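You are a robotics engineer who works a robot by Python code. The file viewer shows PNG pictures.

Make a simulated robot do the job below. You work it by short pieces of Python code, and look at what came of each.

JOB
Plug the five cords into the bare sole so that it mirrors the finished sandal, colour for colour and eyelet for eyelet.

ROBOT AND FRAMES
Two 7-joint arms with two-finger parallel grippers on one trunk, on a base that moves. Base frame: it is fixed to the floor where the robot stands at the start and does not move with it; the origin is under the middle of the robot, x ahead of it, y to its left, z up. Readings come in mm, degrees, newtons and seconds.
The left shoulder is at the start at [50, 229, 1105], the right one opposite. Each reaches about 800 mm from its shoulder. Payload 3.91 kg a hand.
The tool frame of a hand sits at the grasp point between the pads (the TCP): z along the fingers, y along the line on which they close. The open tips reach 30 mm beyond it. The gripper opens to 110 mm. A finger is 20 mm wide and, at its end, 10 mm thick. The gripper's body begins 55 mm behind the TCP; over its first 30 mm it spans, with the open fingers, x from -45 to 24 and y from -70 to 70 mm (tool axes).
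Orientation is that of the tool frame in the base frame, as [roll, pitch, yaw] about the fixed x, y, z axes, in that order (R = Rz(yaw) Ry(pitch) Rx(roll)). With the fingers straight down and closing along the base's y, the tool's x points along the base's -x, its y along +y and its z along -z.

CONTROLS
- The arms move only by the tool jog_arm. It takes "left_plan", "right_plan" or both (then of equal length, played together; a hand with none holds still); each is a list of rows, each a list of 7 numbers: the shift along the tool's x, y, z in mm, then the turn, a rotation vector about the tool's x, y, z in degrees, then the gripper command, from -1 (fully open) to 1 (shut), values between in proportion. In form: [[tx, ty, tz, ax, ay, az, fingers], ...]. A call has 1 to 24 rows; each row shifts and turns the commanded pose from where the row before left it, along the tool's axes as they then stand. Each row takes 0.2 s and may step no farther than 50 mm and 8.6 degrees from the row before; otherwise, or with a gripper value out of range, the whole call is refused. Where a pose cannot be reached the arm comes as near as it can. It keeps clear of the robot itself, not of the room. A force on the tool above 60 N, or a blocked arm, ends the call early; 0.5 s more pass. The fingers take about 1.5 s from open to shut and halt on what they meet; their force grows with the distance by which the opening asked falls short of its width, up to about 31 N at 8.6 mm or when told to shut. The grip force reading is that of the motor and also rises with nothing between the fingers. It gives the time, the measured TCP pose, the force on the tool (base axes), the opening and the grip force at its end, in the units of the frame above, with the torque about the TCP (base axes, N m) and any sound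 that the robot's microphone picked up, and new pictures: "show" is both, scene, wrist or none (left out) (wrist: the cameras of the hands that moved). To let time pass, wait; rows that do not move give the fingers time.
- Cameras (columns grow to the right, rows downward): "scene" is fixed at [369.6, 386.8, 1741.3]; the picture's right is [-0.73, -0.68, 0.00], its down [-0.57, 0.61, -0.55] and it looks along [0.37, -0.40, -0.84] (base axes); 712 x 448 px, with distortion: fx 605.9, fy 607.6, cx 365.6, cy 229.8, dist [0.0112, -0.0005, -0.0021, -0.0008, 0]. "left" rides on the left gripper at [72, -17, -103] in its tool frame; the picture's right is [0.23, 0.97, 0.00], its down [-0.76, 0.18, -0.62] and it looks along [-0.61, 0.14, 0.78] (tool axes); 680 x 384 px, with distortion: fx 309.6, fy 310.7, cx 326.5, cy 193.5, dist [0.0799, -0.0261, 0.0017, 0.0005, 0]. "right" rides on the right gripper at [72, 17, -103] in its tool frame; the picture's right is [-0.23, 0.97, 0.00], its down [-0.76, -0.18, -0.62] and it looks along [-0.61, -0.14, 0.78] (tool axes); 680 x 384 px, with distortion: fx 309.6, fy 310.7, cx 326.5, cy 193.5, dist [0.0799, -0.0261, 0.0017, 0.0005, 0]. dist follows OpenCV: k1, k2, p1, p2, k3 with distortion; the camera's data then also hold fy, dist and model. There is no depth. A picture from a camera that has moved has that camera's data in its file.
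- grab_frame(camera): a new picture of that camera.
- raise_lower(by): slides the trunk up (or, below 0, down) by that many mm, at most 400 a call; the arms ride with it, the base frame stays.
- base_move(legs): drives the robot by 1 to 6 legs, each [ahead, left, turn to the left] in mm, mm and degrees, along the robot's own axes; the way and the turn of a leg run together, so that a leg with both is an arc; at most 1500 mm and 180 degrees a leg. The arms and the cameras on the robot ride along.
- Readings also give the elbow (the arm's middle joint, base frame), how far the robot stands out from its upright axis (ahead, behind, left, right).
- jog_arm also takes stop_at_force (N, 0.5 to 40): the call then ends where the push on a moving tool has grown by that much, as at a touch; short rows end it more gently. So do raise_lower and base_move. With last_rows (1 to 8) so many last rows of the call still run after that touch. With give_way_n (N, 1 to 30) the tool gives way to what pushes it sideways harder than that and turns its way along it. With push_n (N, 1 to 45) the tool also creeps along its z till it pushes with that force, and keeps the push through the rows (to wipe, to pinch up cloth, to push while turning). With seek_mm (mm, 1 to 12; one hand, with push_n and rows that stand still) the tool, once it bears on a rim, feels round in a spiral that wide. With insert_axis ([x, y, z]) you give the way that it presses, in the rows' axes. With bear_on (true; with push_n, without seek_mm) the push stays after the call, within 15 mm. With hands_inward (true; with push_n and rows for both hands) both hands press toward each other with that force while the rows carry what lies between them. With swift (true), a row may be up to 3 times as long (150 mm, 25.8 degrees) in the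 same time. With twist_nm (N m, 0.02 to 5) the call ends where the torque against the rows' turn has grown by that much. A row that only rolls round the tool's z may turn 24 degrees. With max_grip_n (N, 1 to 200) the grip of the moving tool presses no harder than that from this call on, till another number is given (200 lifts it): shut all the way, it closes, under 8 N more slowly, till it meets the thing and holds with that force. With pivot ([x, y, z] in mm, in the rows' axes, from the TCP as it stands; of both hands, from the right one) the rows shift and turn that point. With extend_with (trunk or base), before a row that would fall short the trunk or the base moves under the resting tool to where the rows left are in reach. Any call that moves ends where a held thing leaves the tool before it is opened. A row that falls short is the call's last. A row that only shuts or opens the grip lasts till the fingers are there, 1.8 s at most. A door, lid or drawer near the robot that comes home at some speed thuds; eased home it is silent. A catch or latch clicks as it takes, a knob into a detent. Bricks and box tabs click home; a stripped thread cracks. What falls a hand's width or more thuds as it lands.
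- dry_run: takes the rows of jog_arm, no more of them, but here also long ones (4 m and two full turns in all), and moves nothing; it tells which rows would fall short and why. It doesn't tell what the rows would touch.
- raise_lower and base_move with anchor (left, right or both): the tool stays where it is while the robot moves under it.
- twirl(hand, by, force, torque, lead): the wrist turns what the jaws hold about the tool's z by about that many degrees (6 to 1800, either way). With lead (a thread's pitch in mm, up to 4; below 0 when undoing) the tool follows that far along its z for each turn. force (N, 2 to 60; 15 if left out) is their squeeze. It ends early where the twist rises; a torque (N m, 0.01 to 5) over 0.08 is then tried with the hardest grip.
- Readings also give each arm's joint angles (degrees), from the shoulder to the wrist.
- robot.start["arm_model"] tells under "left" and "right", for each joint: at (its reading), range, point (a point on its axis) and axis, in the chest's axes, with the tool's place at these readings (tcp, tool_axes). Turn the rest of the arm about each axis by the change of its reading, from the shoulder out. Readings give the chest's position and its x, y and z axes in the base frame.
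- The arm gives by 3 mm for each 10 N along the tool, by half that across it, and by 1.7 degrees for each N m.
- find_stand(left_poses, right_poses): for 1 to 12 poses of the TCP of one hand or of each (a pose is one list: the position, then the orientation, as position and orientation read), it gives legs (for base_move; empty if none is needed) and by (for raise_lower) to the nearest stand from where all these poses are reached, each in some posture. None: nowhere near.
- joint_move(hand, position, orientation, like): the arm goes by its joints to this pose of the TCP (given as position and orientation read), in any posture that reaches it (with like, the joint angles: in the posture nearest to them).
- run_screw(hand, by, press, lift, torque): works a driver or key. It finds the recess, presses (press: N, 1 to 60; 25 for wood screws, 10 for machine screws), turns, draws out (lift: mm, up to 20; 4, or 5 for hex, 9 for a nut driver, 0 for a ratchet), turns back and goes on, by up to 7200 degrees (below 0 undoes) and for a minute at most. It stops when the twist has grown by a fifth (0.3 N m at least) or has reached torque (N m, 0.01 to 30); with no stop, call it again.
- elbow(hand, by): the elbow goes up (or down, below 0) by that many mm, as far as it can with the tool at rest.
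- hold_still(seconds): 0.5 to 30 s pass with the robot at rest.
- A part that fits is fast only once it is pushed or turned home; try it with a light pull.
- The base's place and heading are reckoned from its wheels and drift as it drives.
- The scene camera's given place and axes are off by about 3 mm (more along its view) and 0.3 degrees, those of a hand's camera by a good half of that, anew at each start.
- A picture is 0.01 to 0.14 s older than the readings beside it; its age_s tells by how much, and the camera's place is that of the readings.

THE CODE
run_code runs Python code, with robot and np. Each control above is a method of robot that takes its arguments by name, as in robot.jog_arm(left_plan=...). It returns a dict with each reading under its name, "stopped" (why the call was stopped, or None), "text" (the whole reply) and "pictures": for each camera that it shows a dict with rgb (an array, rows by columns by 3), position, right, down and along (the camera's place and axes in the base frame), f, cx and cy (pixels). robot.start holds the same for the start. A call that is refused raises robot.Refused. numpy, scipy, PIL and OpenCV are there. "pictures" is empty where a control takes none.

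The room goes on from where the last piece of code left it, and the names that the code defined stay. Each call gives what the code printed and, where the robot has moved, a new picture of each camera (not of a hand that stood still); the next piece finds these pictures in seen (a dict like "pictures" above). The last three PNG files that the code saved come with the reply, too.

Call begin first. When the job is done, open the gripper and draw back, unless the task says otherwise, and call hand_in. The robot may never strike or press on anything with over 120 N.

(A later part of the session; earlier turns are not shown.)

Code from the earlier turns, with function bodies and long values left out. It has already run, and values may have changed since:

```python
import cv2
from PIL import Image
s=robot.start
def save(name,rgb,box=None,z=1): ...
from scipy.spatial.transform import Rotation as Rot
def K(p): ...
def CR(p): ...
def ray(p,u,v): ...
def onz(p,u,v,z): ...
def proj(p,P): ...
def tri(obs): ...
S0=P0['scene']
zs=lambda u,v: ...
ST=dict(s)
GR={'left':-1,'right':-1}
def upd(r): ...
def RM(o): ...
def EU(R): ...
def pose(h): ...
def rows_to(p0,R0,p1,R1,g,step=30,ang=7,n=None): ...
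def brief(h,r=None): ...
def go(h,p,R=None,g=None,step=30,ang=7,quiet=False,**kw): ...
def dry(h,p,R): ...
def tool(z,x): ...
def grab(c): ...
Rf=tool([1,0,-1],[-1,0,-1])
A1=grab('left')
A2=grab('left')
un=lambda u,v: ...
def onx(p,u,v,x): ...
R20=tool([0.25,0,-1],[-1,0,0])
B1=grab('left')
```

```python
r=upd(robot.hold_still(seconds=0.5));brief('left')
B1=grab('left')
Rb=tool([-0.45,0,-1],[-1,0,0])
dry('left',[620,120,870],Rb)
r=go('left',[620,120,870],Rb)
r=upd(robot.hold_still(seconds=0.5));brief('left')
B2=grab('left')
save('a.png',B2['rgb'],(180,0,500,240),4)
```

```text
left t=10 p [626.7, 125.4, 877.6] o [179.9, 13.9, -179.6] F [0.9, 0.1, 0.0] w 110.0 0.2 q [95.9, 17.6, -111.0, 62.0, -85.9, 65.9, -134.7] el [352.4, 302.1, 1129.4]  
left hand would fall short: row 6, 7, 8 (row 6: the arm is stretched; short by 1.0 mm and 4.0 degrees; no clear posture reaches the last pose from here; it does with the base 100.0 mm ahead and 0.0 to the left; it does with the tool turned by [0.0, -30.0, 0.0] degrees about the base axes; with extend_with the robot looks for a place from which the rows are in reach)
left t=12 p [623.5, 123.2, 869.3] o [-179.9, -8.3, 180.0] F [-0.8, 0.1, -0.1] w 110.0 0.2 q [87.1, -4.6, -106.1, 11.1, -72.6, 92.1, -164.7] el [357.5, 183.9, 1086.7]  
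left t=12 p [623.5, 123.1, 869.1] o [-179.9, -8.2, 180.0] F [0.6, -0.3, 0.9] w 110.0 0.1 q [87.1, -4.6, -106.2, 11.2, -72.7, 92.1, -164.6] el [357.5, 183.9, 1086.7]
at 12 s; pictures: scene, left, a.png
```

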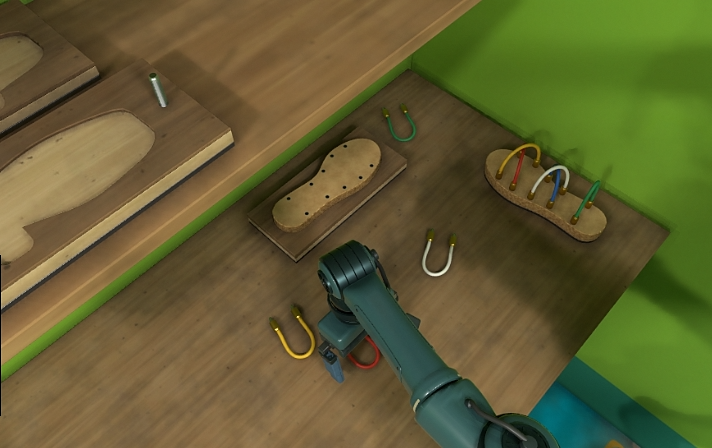

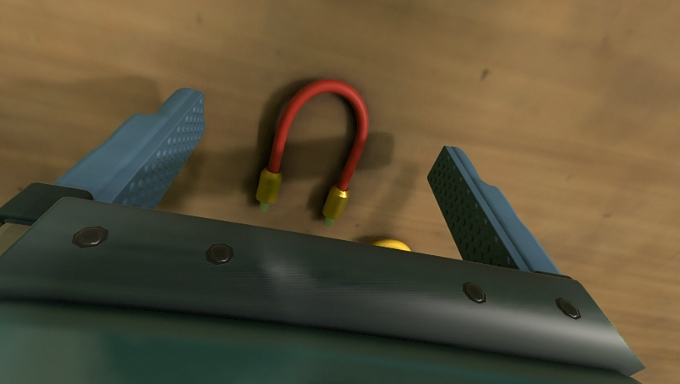

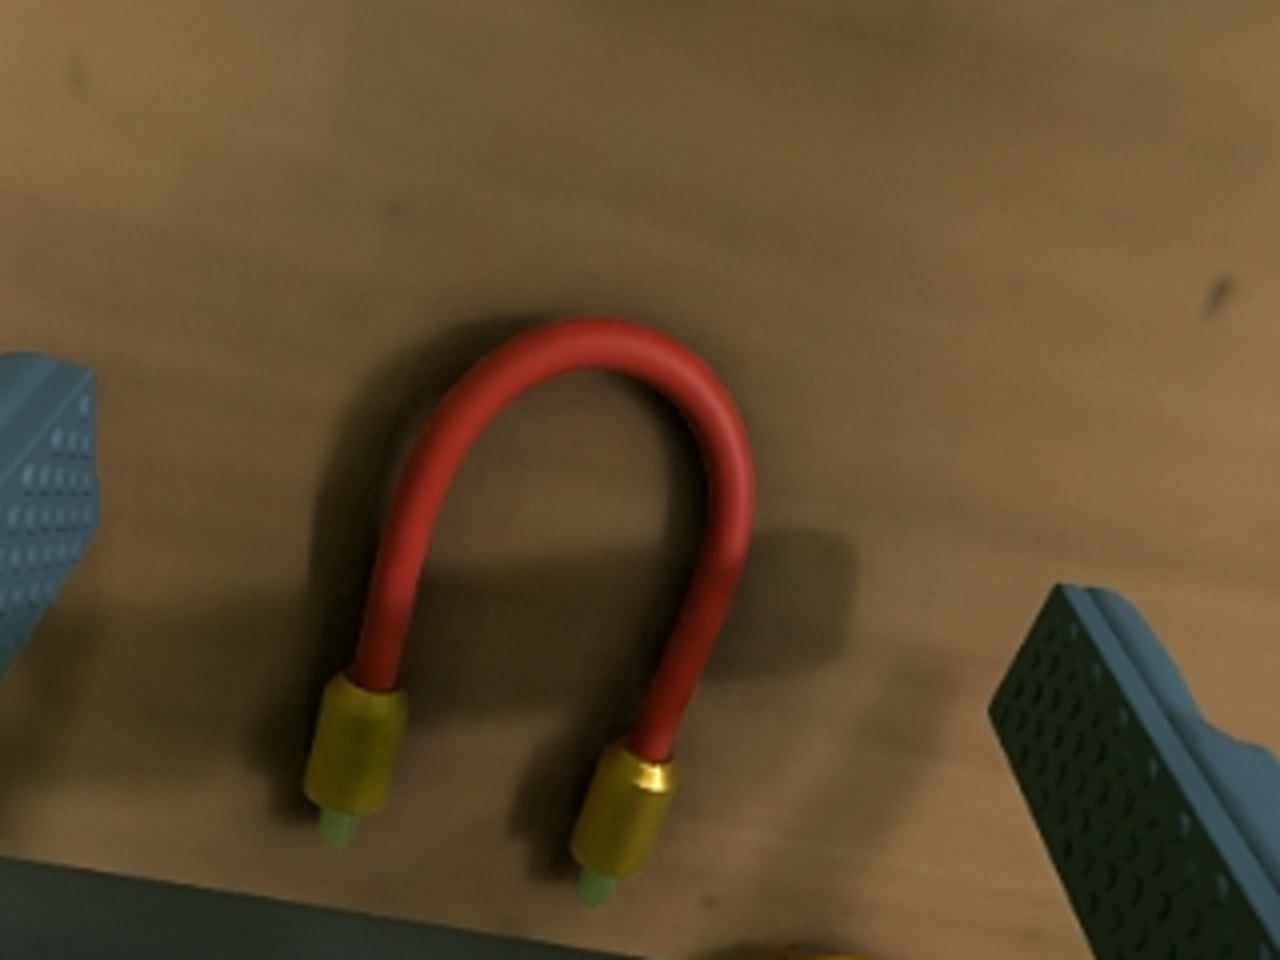

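```python
c4=lambda u,v:(180+u/4-.375,v/4-.375)
for n,a,b in [('tip1',(364,620),(334,842)),('tip2',(617,681),(592,899)),('rear1',(399,480),(376,682)),('rear2',(682,558),(654,752)),('top',(645,143),(605,345))]:
    print(n,tri([(B1,*c4(*a)),(B2,*c4(*b))]))
for a in [(322,712),(406,722),(306,780),(386,800),(321,822),(354,828),(365,620),(410,628)]:
    print(onz(B2,*c4(*a),828))
# finger corners in the tool frame
p,R=pose('left')
for u,v,yy in [(94,371,-55),(99,522,-55),(1060,585,55),(989,712,55)]:
    o,d=ray(B2,*c4(u,v));o=R.T@(o-p);d=R.T@d;print(o+d*(yy-o[1])/d[1], o+d*(30-o[2])/d[2])
print(R.T@(B2['position']-p),R.T@CR(B2))
```

```text
tip1 (array([672.02,  97.35, 829.57]), [0.8, 0.8])
tip2 (array([675.03, 137.33, 828.86]), [0.73, 0.73])
rear1 (array([644.99,  99.66, 828.83]), [0.78, 0.78])
rear2 (array([647.77, 140.04, 828.85]), [0.54, 0.54])
top (array([594.49, 120.1 , 829.48]), [0.57, 0.57])
[651.63  92.13 828.  ]
[650.77 103.85 828.  ]
[663.18  91.19 828.  ]
[664.22 102.95 828.  ]
[669.94  94.15 828.  ]
[670.02  99.03 828.  ]
[636.47  96.12 828.  ]
[636.34 102.21 828.  ]
[ 17.46 -55.    17.81] [ 11.84 -58.67  30.  ]
[  0.33 -55.    18.23] [ -6.69 -58.53  30.  ]
[12.97 55.   26.27] [11.23 57.06 30.  ]
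[-6.57 55.   26.73] [-8.56 56.79 30.  ]
[  74.35  -17.78 -105.75] [[ 0.23 -0.76 -0.61]
 [ 0.97  0.18  0.14]
 [-0.   -0.62  0.78]]
at 12 s; pictures: none, as the robot has not moved
```

```python
AM=s['arm_model']
def fk(h,q):
    m=AM[h];R=np.eye(3);t=np.zeros(3);pts=[]
    for i in range(7):
        a=np.array(m['axis'][i]);a=a/np.linalg.norm(a);c=np.array(m['point'][i])
        pts.append(R@c+t)
        Ri=Rot.from_rotvec(a*np.radians(q[i]-m['at'][i])).as_matrix()
        t=R@(c-Ri@c)+t;R=R@Ri
    return R@np.array(m['tcp'])+t,R@np.array(m['tool_axes']).T,pts
def chest(): return np.array(ST['chest position']),np.array(ST['chest axes']).T
p,Rr,pts=fk('left',ST['left_joint angles']);c,C=chest();print(C@p+c,EU(C@Rr),C@pts[3]+c,c)
def hd(a): return np.array([np.cos(np.radians(a)),np.sin(np.radians(a)),0])
Z=np.array([0,0,1.])
def Rhi(a,t=45): # camera high, t = tilt from vertical
    return tool(hd(a)*np.sin(np.radians(t))-Z*np.cos(np.radians(t)),hd(a)+Z*1e-9 if t<80 else Z)
def Rlo(a,t=45): return Rhi(a,t)@np.diag([-1,-1,1])
def reach(h,p,R):
    p0,R0=pose(h)
    r=robot.dry_run(**{h+'_plan':rows_to(p0,R0,p,R,GR[h],n=8)})
    if 'every row is in reach' not in r['text']: print(r['text']); return False
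    return True
def mv(p,R=None,g=None,h='left',tol=0.35,it=2,chk=True,**kw):
    if R is None:R=pose(h)[1]
    if p is None:p=pose(h)[0]
    p=np.array(p,float)
    if chk and not reach(h,p,R): raise RuntimeError('out of reach')
    r=go(h,p,R,g,quiet=True,**kw)
    for i in range(it):
        if r['stopped']: break
        p1,R1=pose(h)
        if np.linalg.norm(p1-p)<tol and Rot.from_matrix(R1.T@R).magnitude()<0.005: break
        r=go(h,p,R,quiet=True,**kw)
    brief(h,r)
    if r['stopped'] and 'stop_at_force' not in kw: raise RuntimeError(r['stopped'])
    return r
def roll(a,h='left',step=12):
    n=int(np.ceil(abs(a)/step));r=upd(robot.jog_arm(**{h+'_plan':[[0,0,0,0,0,a/n,GR[h]]]*n}));brief(h,r);return r
def wid(w): return float(np.clip(1-2*w/110,-1,1))
mv([600,130,960],Rlo(0,25),it=0)
roll(20)
```

```text
[622.69 123.23 869.42] [ 179.96   -8.28 -179.95] [ 356.81  184.04 1083.08] [   0.    -0.9 1104.2]
left t=14 p [598.5, 127.8, 961.6] o [179.7, 25.0, -179.8] F [-0.7, 0.6, 0.2] w 110.0 0.1 q [110.2, 25.7, -115.0, 83.9, -91.9, 62.9, -120.2] el [323.9, 345.8, 1195.2]  
left t=15 p [598.6, 127.9, 961.7] o [171.0, 23.4, 157.8] F [-0.1, 1.4, -0.8] w 110.0 0.1 q [109.9, 26.0, -114.6, 83.9, -91.8, 62.9, -141.0] el [320.3, 347.1, 1193.3]
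at 15 s; pictures: scene, left
```

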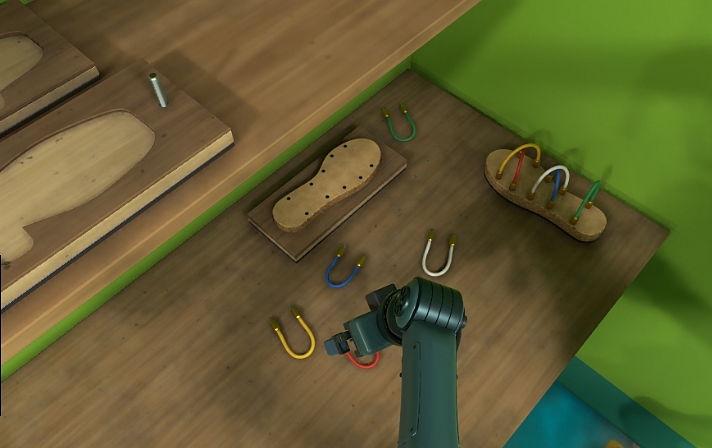

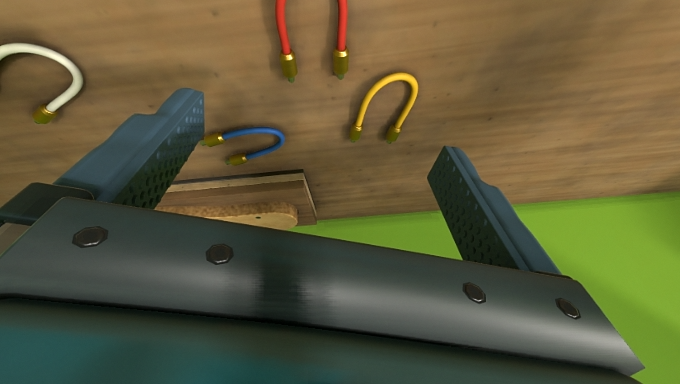

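```python
roll(-200)
mv([625,138,875],Rhi(-4),g=wid(26))
robot.hold_still(seconds=1)
C1=grab('left');save('a.png',C1['rgb'],(180,0,500,240),4)
```

```text
left t=18 p [600.2, 131.0, 961.4] o [-179.8, -25.2, 0.1] F [-0.1, -1.0, 0.5] w 110.0 0.1 q [108.9, 26.4, -113.0, 83.9, -93.4, 63.9, 59.6] el [323.3, 352.4, 1187.6]  
left t=21 p [624.7, 137.9, 875.6] o [-179.7, -45.2, -4.3] F [-0.2, 0.7, -0.1] w 25.5 0.2 q [99.2, 29.1, -120.5, 90.5, -133.0, 46.5, 84.1] el [325.7, 363.8, 1138.9]
at 22 s; pictures: scene, left, a.png
```

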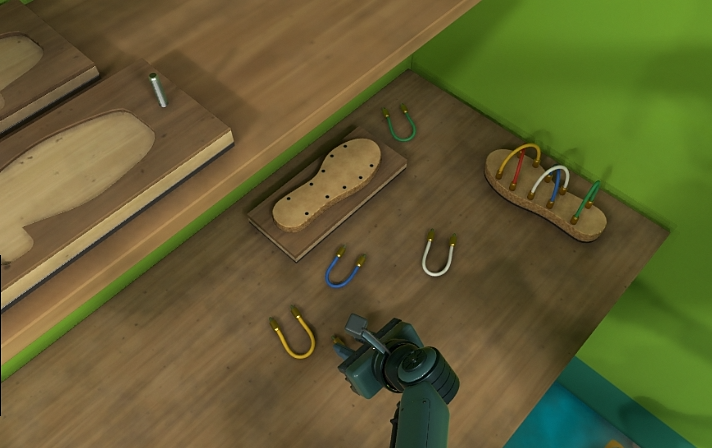

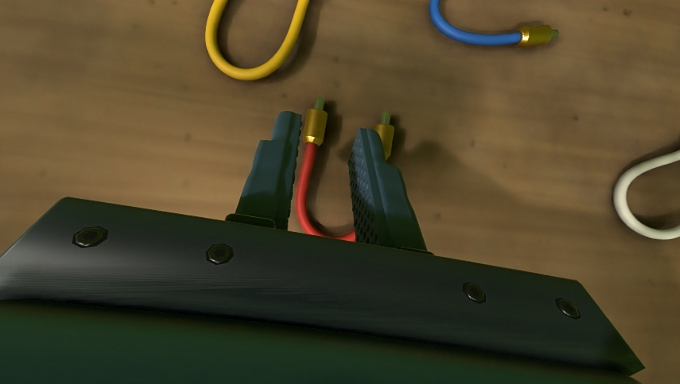

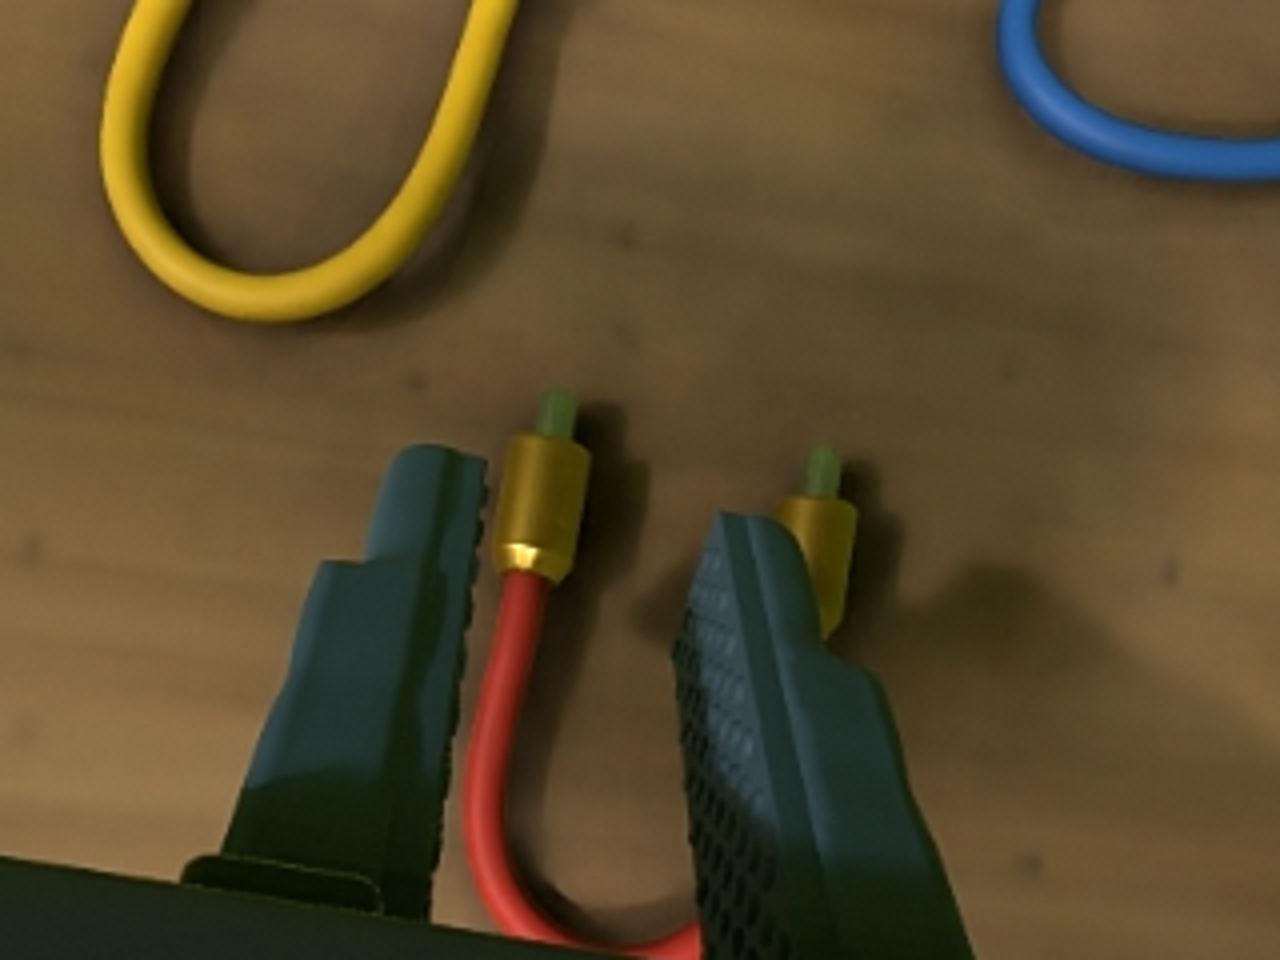

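```python
upd(robot.hold_still(seconds=0.5));p,R=pose('left')
print(R.T@(C1['position']-p))
for n,a in [('tipL',(561,387)),('frontL',(553,441)),('rearL',(527,580)),('tipR',(825,447)),('frontR',(821,502))]:
    print(n,onz(C1,*c4(*a),829))
print(tri([(B1,*c4(617,681)),(B2,*c4(592,899)),(C1,*c4(561,390))]))
print(tri([(B1,*c4(364,620)),(B2,*c4(334,842)),(C1,*c4(825,450))]))
for u,v in [(486,461),(721,513),(672,650)]:
    o,d=ray(C1,*c4(u,v));o=R.T@(o-p);d=R.T@d;print(o+d*(30-o[2])/d[2],o+d*(25-o[2])/d[2])
```

```text
[  72.96  -17.89 -103.47]
tipL [679.25 140.22 829.  ]
frontL [671.2  140.63 829.  ]
rearL [650.63 142.43 829.  ]
tipR [676.24 100.37 829.  ]
frontR [667.89 100.34 829.  ]
(array([681.63, 139.09, 821.6 ]), [1.0, 1.5, 0.55])
(array([678.58,  97.23, 821.98]), [1.11, 1.6, 0.78])
[ 11.23 -15.41  30.  ] [ 13.54 -15.5   25.  ]
[11.13 12.65 30.  ] [13.45 11.5  25.  ]
[-8.47 12.15 30.  ] [-5.42 11.03 25.  ]
at 22 s; pictures: scene
```

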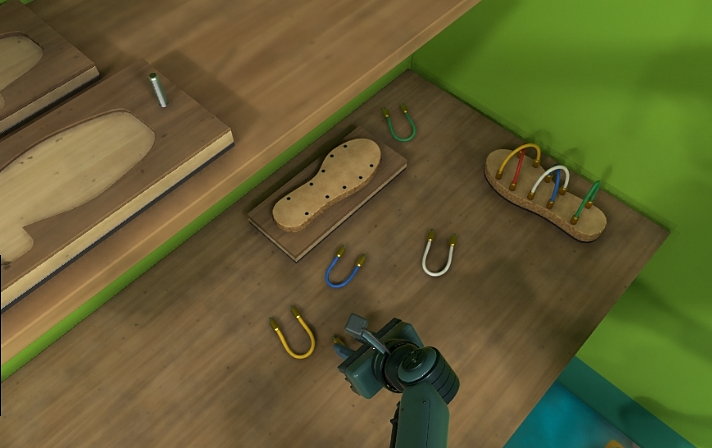

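```python
LOG=[]
def snap(h='left',wait=0.5):
    if wait: upd(robot.hold_still(seconds=wait))
    r=robot.grab_frame(camera=h); p=dict(r['pictures'][h])
    if h+'_position' in r: upd(r)
    p['tcp'],p['R']=pose(h); p['q']=list(ST[h+'_joint angles']); p['chest']=chest(); p['w']=ST[h+'_width']
    LOG.append(p); return p
r=robot.grab_frame(camera='left');print(r.keys())
for i in range(6):
    if i: go('left',pose('left')[0]+[0,4*(-1)**i,2],quiet=True)
    a=snap();f,Rr,_=fk('left',a['q']);c,C=a['chest']
    print(a['tcp'],EU(a['R']),C@f+c,a['R'].T@(a['position']-a['tcp']),np.degrees(Rot.from_matrix(a['R'].T@CR(a)).as_rotvec()),c)
```

```text
dict_keys(['stopped', 'text', 'taken', 'pictures'])
[624.5 137.8 875.2] [-179.6  -45.1   -4.4] [625.98 137.95 875.71] [  73.09  -18.   -103.47] [-32.54 -25.82  73.78] [   1.    -0.  1103.8]
[624.3 134.9 878.3] [-179.7  -45.1   -4.4] [625.79 134.55 878.09] [  73.23  -16.61 -103.8 ] [-32.41 -25.96  73.75] [   1.    -0.  1103.8]
[623.8 138.9 879.4] [-179.7  -45.1   -4.4] [625.69 138.23 879.54] [  75.79  -16.31 -102.64] [-32.45 -25.73  73.67] [   1.    -0.  1103.8]
[624.8 135.  881. ] [-179.7  -45.    -4.4] [625.25 134.36 881.53] [  73.18  -16.76 -105.07] [-32.39 -25.74  73.8 ] [   1.    -0.  1103.8]
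[623.9 139.  884.2] [-179.7  -45.    -4.4] [625.52 139.1  883.42] [  72.06  -15.24 -104.22] [-32.42 -25.64  73.77] [   1.    -0.  1103.8]
[624.7 134.  885.1] [-179.8  -45.1   -4.4] [625.07 134.66 885.52] [  73.12  -17.03 -105.63] [-32.36 -25.86  73.71] [   1.    -0.  1103.8]
at 28 s; pictures: scene, left
```

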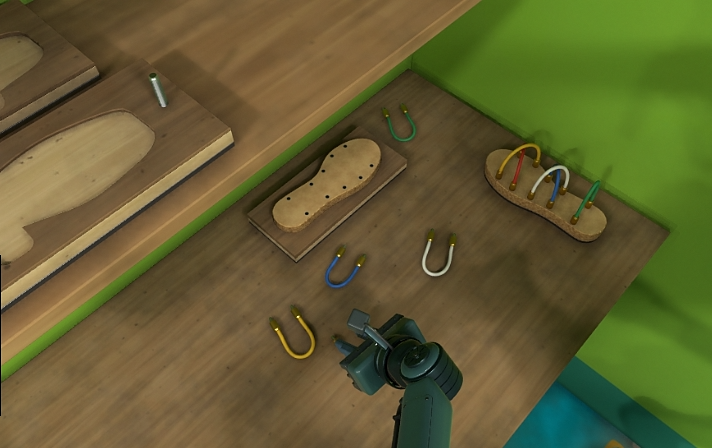

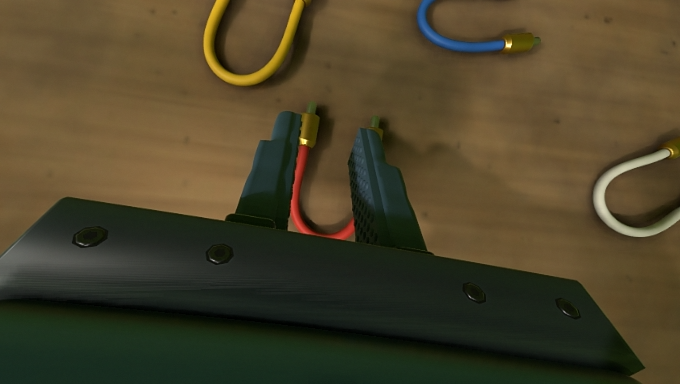

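```python
EXT={'t':np.array([70.7,-16.3,-101.7]),'R':Rot.from_matrix([a['R'].T@CR(a) for a in LOG]).mean().as_matrix()}
print(EXT['R'])
def fix(a,tcp=None,o=None):
    if tcp is not None: a['tcp']=np.array(tcp,float);a['R']=RM(o)
    a['position']=a['tcp']+a['R']@EXT['t'];M=a['R']@EXT['R']
    a['right'],a['down'],a['along']=M.T; return a
fix(B1,[626.7,125.4,877.6],[179.9,13.9,-179.6]);fix(B2,[623.5,123.1,869.1],[-179.9,-8.2,180]);fix(C1,[624.6,137.85,875.4],[-179.65,-45.15,-4.35])
print(tri([(B1,*c4(617,681)),(B2,*c4(592,899)),(C1,*c4(561,390))]))
print(tri([(B1,*c4(364,620)),(B2,*c4(334,842)),(C1,*c4(825,450))]))
print(tri([(B1,*c4(682,558)),(B2,*c4(654,752)),(C1,*c4(527,580))]))
```

```text
[[ 0.23 -0.76 -0.61]
 [ 0.97  0.18  0.14]
 [ 0.   -0.62  0.78]]
(array([679.48, 138.86, 823.26]), [1.05, 1.16, 0.73])
(array([676.5 ,  98.2 , 823.84]), [0.6, 0.89, 0.41])
(array([650.71, 141.25, 824.48]), [0.91, 0.65, 0.54])
at 28 s; pictures: none, as the robot has not moved
```

```python
def down(d,h='left',f=3,step=2,dirv=(0,0,-1),**kw):
    p,R=pose(h);n=int(np.ceil(d/step));v=R.T@np.array(dirv,float)*d/n
    r=upd(robot.jog_arm(**{h+'_plan':[[*map(float,v),0,0,0,GR[h]]]*n},stop_at_force=f,**kw));brief(h,r);return r
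mv([620,50,880],Rhi(-4),it=0)
mv([620,50,860],Rhi(-4),it=0)
r=down(20,step=1);print(r['text'])
r=upd(robot.hold_still(seconds=1));brief('left')
```

```text
left t=29 p [620.0, 49.2, 881.7] o [179.9, -44.6, -3.5] F [-1.0, 0.3, 0.1] w 25.5 0.1 q [97.9, 15.9, -117.5, 84.7, -129.7, 52.9, 88.2] el [351.6, 299.7, 1133.6]  
left t=30 p [620.4, 48.8, 858.9] o [-179.6, -45.1, -4.6] F [0.4, 0.3, 0.0] w 25.5 0.1 q [95.2, 15.6, -118.2, 83.8, -133.3, 52.0, 89.8] el [355.4, 294.5, 1120.7]  
left t=33 p [621.5, 50.0, 847.7] o [-179.8, -45.3, -4.3] F [0.2, 0.1, 0.8] w 25.5 0.1 q [93.7, 15.6, -118.3, 83.1, -135.2, 51.4, 90.7] el [351.8, 295.6, 1111.8] STOP: stopped in row 13 (left hand): the force on the tool changed by as much as was asked; the commanded pose now lies on the row's line, as far along as the tool got
clock: 32.9
left_position: [621.5, 50.0, 847.7]
left_orientation: [-179.8, -45.3, -4.3]
left_force: [0.2, 0.1, 0.8]
left_torque: [0.02, -0.02, 0.02]
left_width: 25.5
left_finger_force: 0.1
left_joint angles: [93.7, 15.6, -118.3, 83.1, -135.2, 51.4, 90.7]
left_elbow: [351.8, 295.6, 1111.8]
right_position: [267.9, -105.3, 1191.4]
right_orientation: [-179.9, 0.0, -180.0]
right_force: [-0.5, -0.1, 0.1]
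right_torque: [0.01, 0.0, 0.0]
right_width: 110.1
right_finger_force: 0.0
right_joint angles: [117.7, 30.4, -61.8, 112.2, -47.8, 115.3, -82.0]
right_elbow: [288.5, -371.3, 1237.7]
left joints allow a turn about the tool's z of: [280.0, -120.0]
trunk travel left (down, up): [-324.0, 179.0]
robot x, y, heading: [1.8, -1.3, -0.1]
stands out: [650.0, 295.0, 366.0, 439.0]
chest position: [0.9, -0.0, 1104.2]
chest axes: [[1.0, 0.0, 0.0001], [0.0, 1.0, 0.0], [-0.0001, 0.0, 1.0]]
stopped in row 13 (left hand): the force on the tool changed by as much as was asked; the commanded pose now lies on the row's line, as far along as the tool got
left t=34 p [621.5, 50.0, 847.8] o [-179.7, -45.3, -4.3] F [-0.6, 0.2, 0.2] w 25.5 0.0 q [93.7, 15.5, -118.3, 83.0, -135.1, 51.4, 90.6] el [351.8, 295.6, 1111.8]
at 34 s; pictures: scene, left
```

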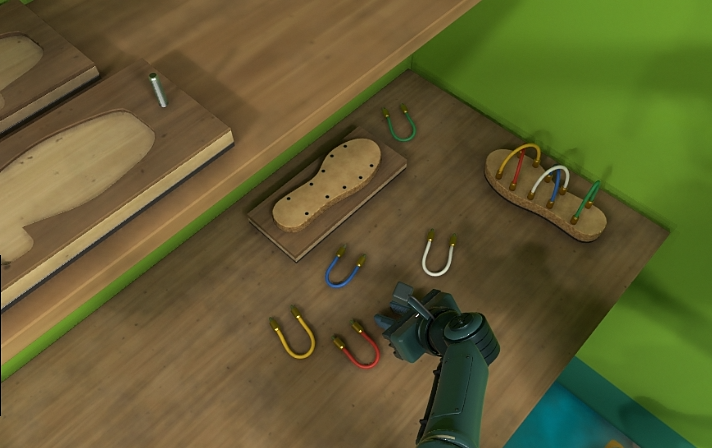

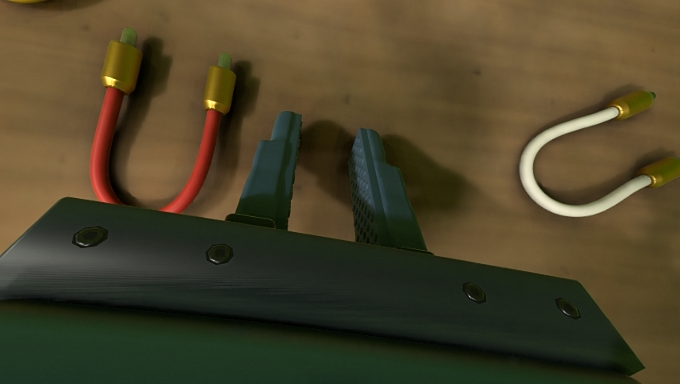

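```python
ZT=819.2;ZP=825.3
_snap=snap
def snap(h='left',wait=0.5):
    a=_snap(h,wait); return fix(a) if h=='left' else a
def mark(a,pts,name='a.png',box=(180,0,500,240),z=4,flip=False):
    im=Image.fromarray(a['rgb']).crop(box);im=np.array(im.resize((int(im.width*z),int(im.height*z)),Image.BICUBIC))
    if len(pts):
        for u,v in proj(a,pts):
            cv2.drawMarker(im,(int(round((u-box[0]+.5)*z-.5)),int(round((v-box[1]+.5)*z-.5))),(255,0,255),cv2.MARKER_CROSS,9,1)
    Image.fromarray(im).save(name)
tip=onz(C1,*c4(561,387),ZP);fr=onz(C1,*c4(553,441),ZP);re=onz(C1,*c4(527,580),ZP);print(tip,fr,re)
a=np.degrees(np.arctan2(*(tip-re)[[1,0]]));print(a)
mv([621,50,875],it=0)
T=fr-29.3*hd(a)
mv([T[0],T[1],868],Rhi(a),it=0)
mv([T[0],T[1],858],Rhi(a),it=1)
D=snap();mark(D,[tip,fr,re])
```

```text
[679.75 138.76 825.3 ] [671.64 139.17 825.3 ] [650.91 140.95 825.3 ]
-4.341721928048095
left t=35 p [619.3, 49.9, 874.5] o [-179.8, -45.3, -4.3] F [0.4, 0.6, 0.7] w 25.5 0.1 q [96.5, 16.8, -116.9, 85.5, -132.3, 53.2, 88.6] el [353.6, 302.3, 1126.7]  
left t=36 p [641.8, 144.8, 867.4] o [179.7, -45.0, -4.0] F [-0.6, -0.3, -0.4] w 25.5 0.1 q [96.0, 28.5, -118.9, 84.9, -132.1, 43.7, 80.3] el [328.2, 360.3, 1129.0]  
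left t=37 p [643.6, 142.4, 859.3] o [-179.9, -45.1, -4.6] F [0.4, 0.1, -0.8] w 25.5 0.1 q [94.7, 28.0, -118.7, 84.5, -133.7, 43.6, 81.1] el [334.0, 358.8, 1120.5]
at 38 s; pictures: scene, left, a.png
```

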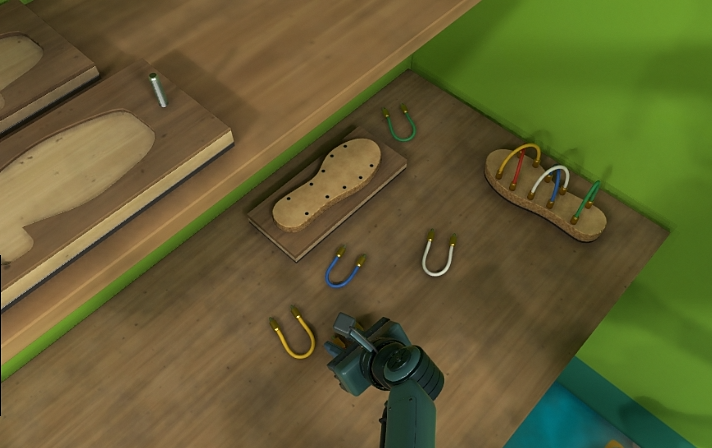

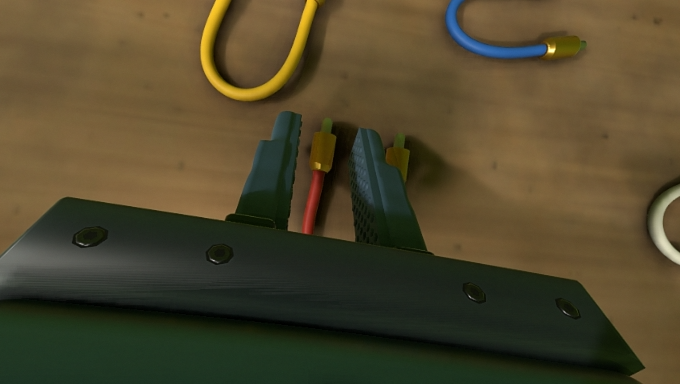

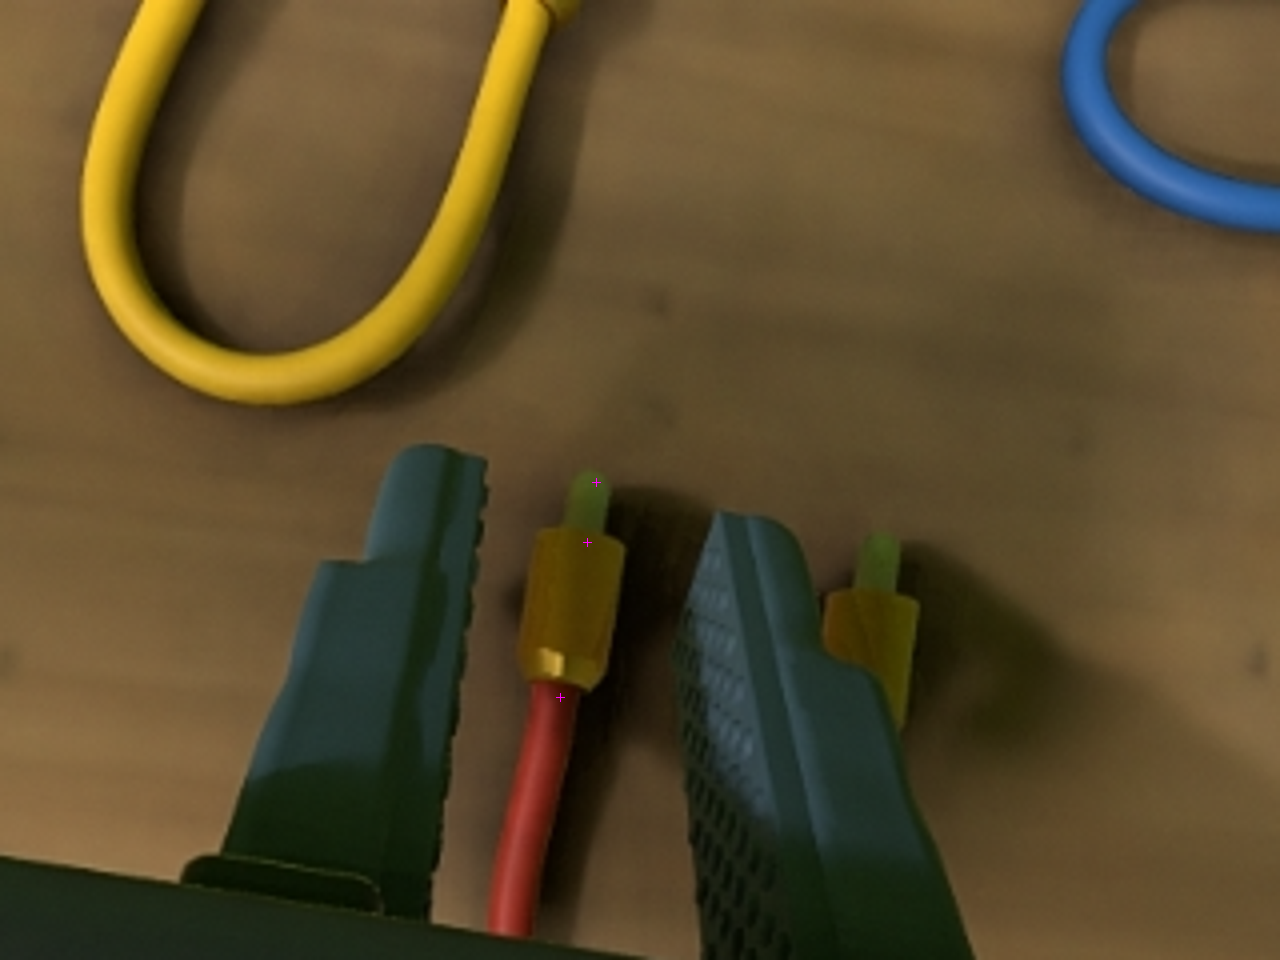

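```python
r=down(14,step=1,f=2.5)
D=snap();p,R=pose('left')
def rel(P,a=None):
    p,R=(a['tcp'],a['R']) if a else pose('left')
    return R.T@(np.array(P)-p)
tp=onz(LOG[-2],*c4(592,472),ZP);f2=onz(LOG[-2],*c4(582,535),ZP);print(tp,f2,(f2-p)@hd(a),(f2-p)@hd(a+90))
mark(D,[tp,f2])
```

```text
left t=40 p [641.5, 142.2, 848.1] o [-179.9, -45.1, -4.6] F [0.6, 1.2, 1.2] w 25.6 0.2 q [93.2, 27.8, -118.6, 83.8, -135.5, 43.3, 82.1] el [333.9, 358.6, 1114.3]  
[680.98 139.33 825.3 ] [672.43 139.93 825.3 ] 31.117408349667528 0.09051324761515527
at 41 s; pictures: scene, left, a.png
```

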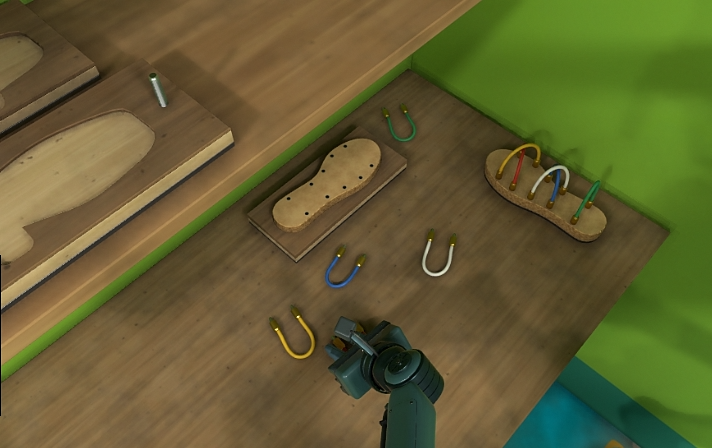

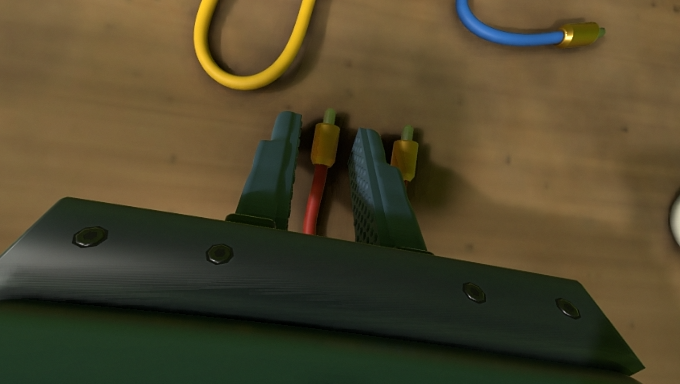

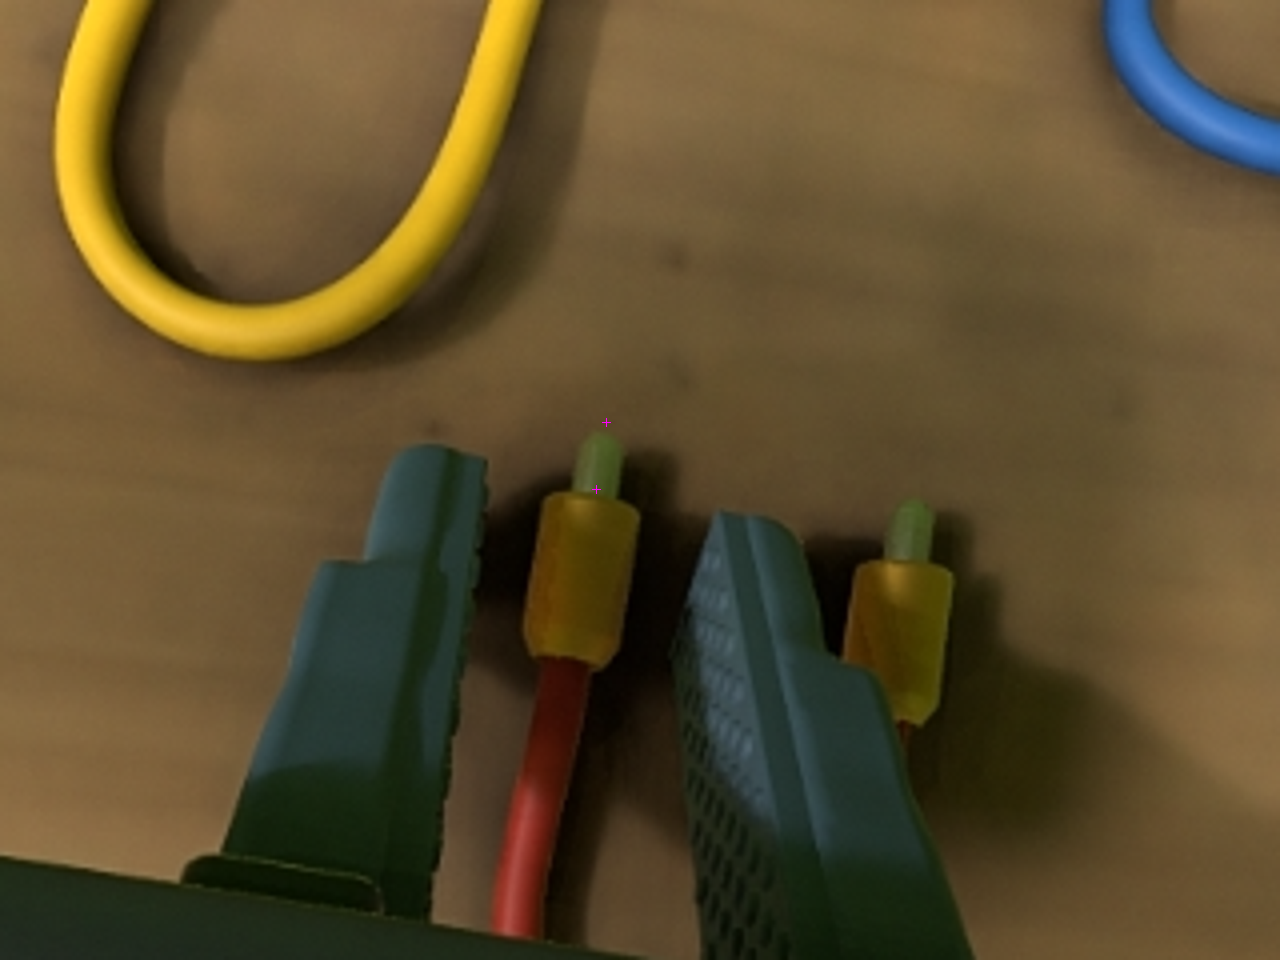

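```python
def grip(g,h='left',n=2,**kw):
    GR[h]=g;r=upd(robot.jog_arm(**{h+'_plan':[[0,0,0,0,0,0,g]]*n},**kw));brief(h,r);return r
grip(wid(16));grip(1,n=4)
D1=snap();mark(D1,[],'a.png')
p,R=pose('left')
mv(p+[0,0,15],it=0,step=5);mv(p+[-10,0,70],it=0,step=10)
D2=snap();mark(D2,[],'b.png')
```

```text
left t=42 p [641.4, 140.0, 848.5] o [-179.8, -45.0, -4.8] F [-0.5, -2.1, 2.2] w 16.7 0.2 q [93.3, 27.6, -118.6, 83.8, -135.1, 43.4, 81.7] el [331.7, 355.2, 1113.9]  
left t=43 p [641.5, 142.3, 848.6] o [-179.8, -45.1, -4.3] F [-0.3, -1.4, 2.5] w 10.6 30.9 q [93.2, 27.7, -118.5, 83.7, -135.3, 43.6, 82.1] el [332.1, 360.1, 1114.6]  
left t=45 p [641.2, 140.5, 860.8] o [-179.7, -45.1, -4.3] F [0.0, -0.6, -0.6] w 10.6 31.3 q [94.6, 28.1, -118.0, 84.7, -133.5, 44.6, 80.7] el [332.5, 356.6, 1120.4]  
left t=46 p [632.1, 142.5, 919.9] o [-179.8, -45.1, -4.3] F [-0.3, 0.4, -0.4] w 10.6 31.1 q [101.9, 30.9, -116.9, 90.5, -126.7, 48.6, 77.0] el [319.2, 371.6, 1157.0]
at 48 s; pictures: scene, left, a.png, b.png
```

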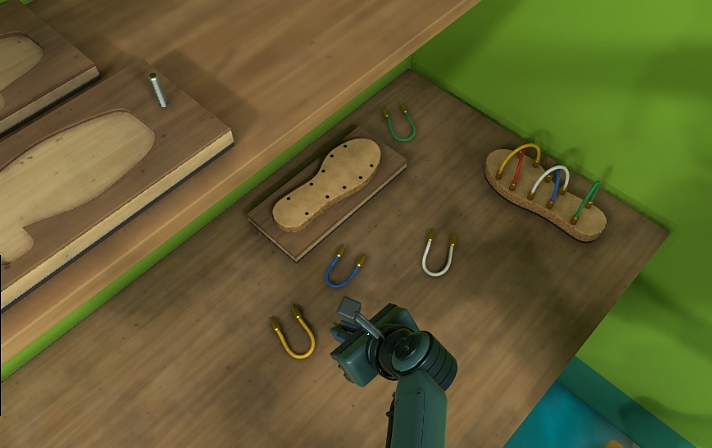

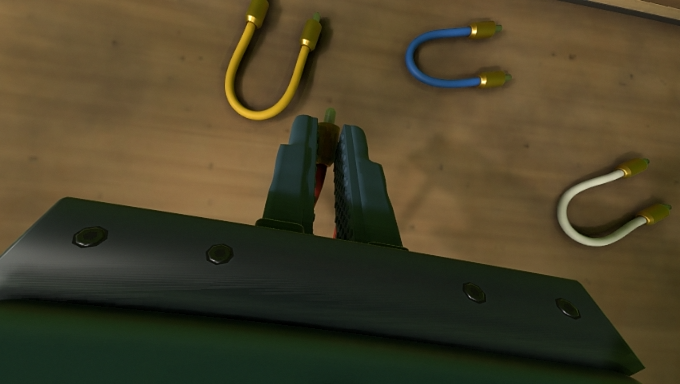

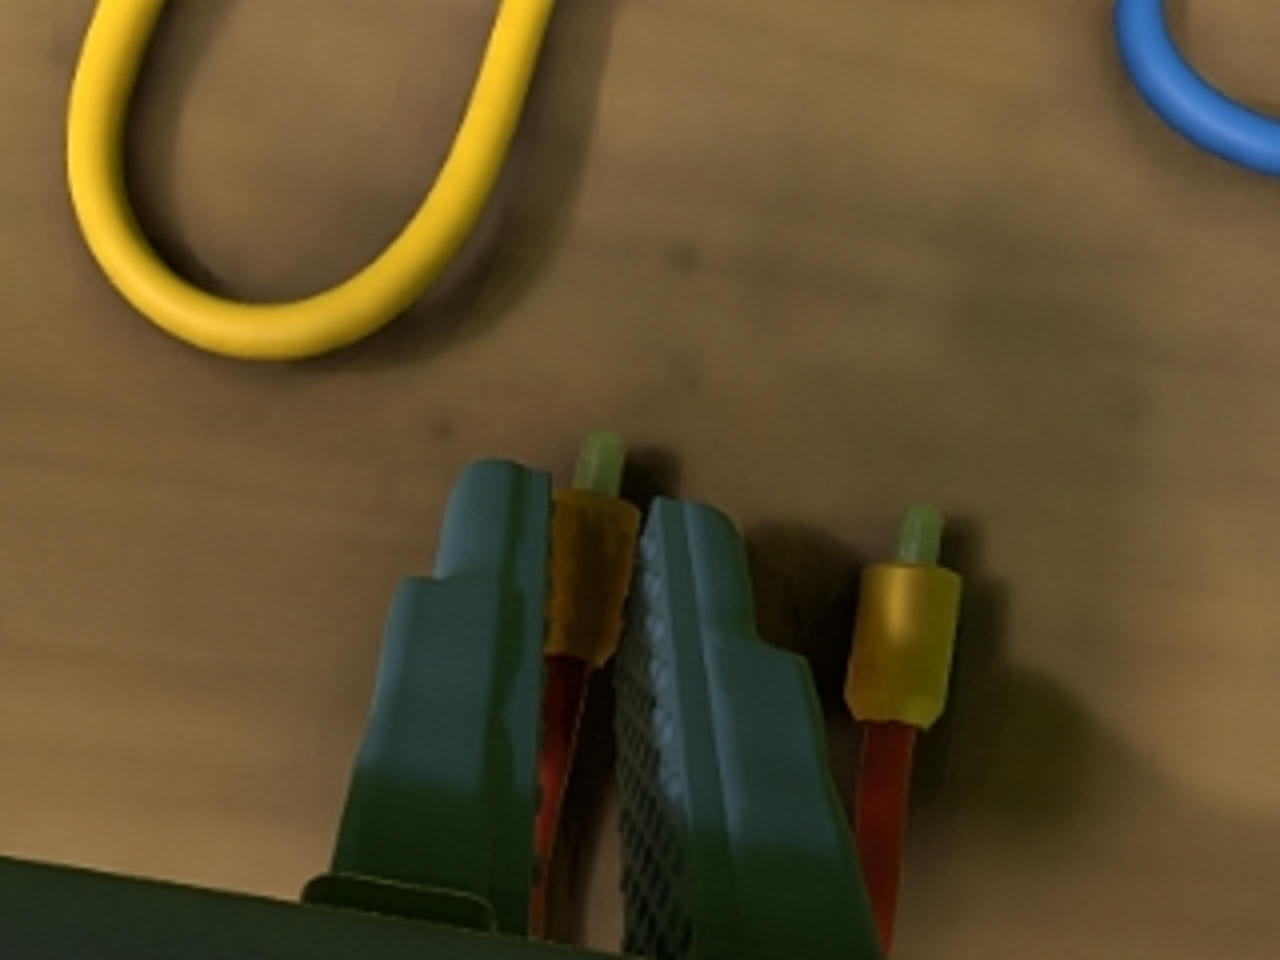

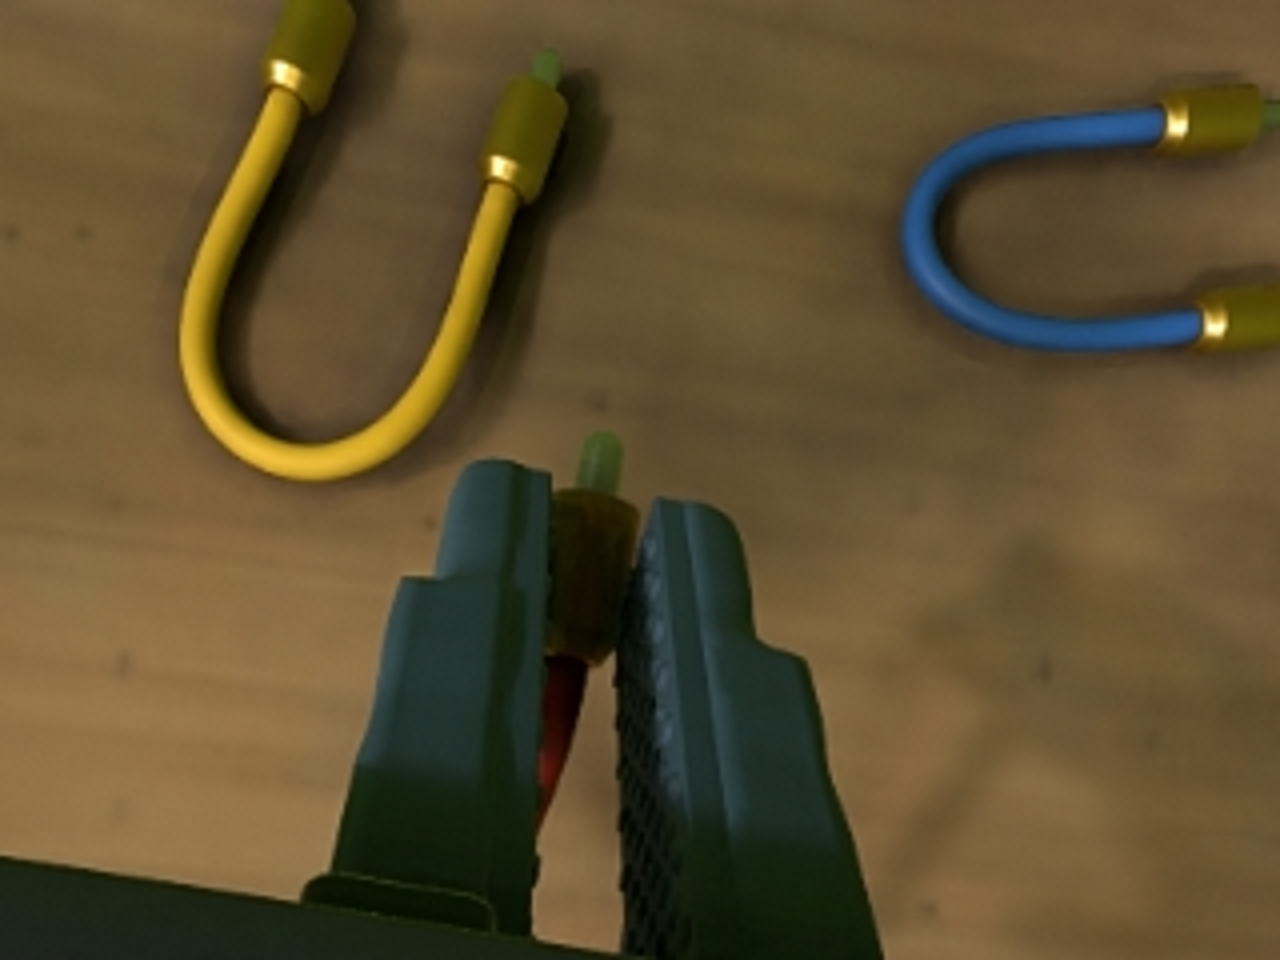

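```python
mv([660,60,1000],it=0,step=15)
Sa=grab('scene');save('a.png',Sa['rgb'],(320,250,500,400),6)
roll(90,step=8)
Sb=grab('scene');save('b.png',Sb['rgb'],(320,250,500,400),6)
roll(90,step=8)
D3=snap()
Sc=grab('scene');save('c.png',Sc['rgb'],(320,250,500,400),6)
```

```text
left t=54 p [662.1, 60.9, 999.7] o [-179.6, -44.9, -4.2] F [0.2, 0.3, -0.6] w 10.6 31.3 q [106.8, 16.7, -111.0, 76.3, -112.3, 54.9, 68.0] el [342.3, 297.9, 1185.6]  
left t=58 p [659.9, 60.0, 999.5] o [-135.2, 0.0, -94.3] F [0.3, 0.2, -0.1] w 10.1 30.8 q [113.2, 13.7, -122.1, 76.7, -105.2, 47.7, -18.7] el [335.6, 283.3, 1216.2]  
left t=62 p [661.3, 60.8, 998.2] o [179.8, 44.6, 175.6] F [0.1, -1.4, 0.7] w 10.1 31.1 q [115.7, 11.7, -126.7, 76.2, -101.5, 44.8, -108.3] el [330.2, 275.5, 1232.7]
at 63 s; pictures: scene, left, a.png, b.png, c.png
```

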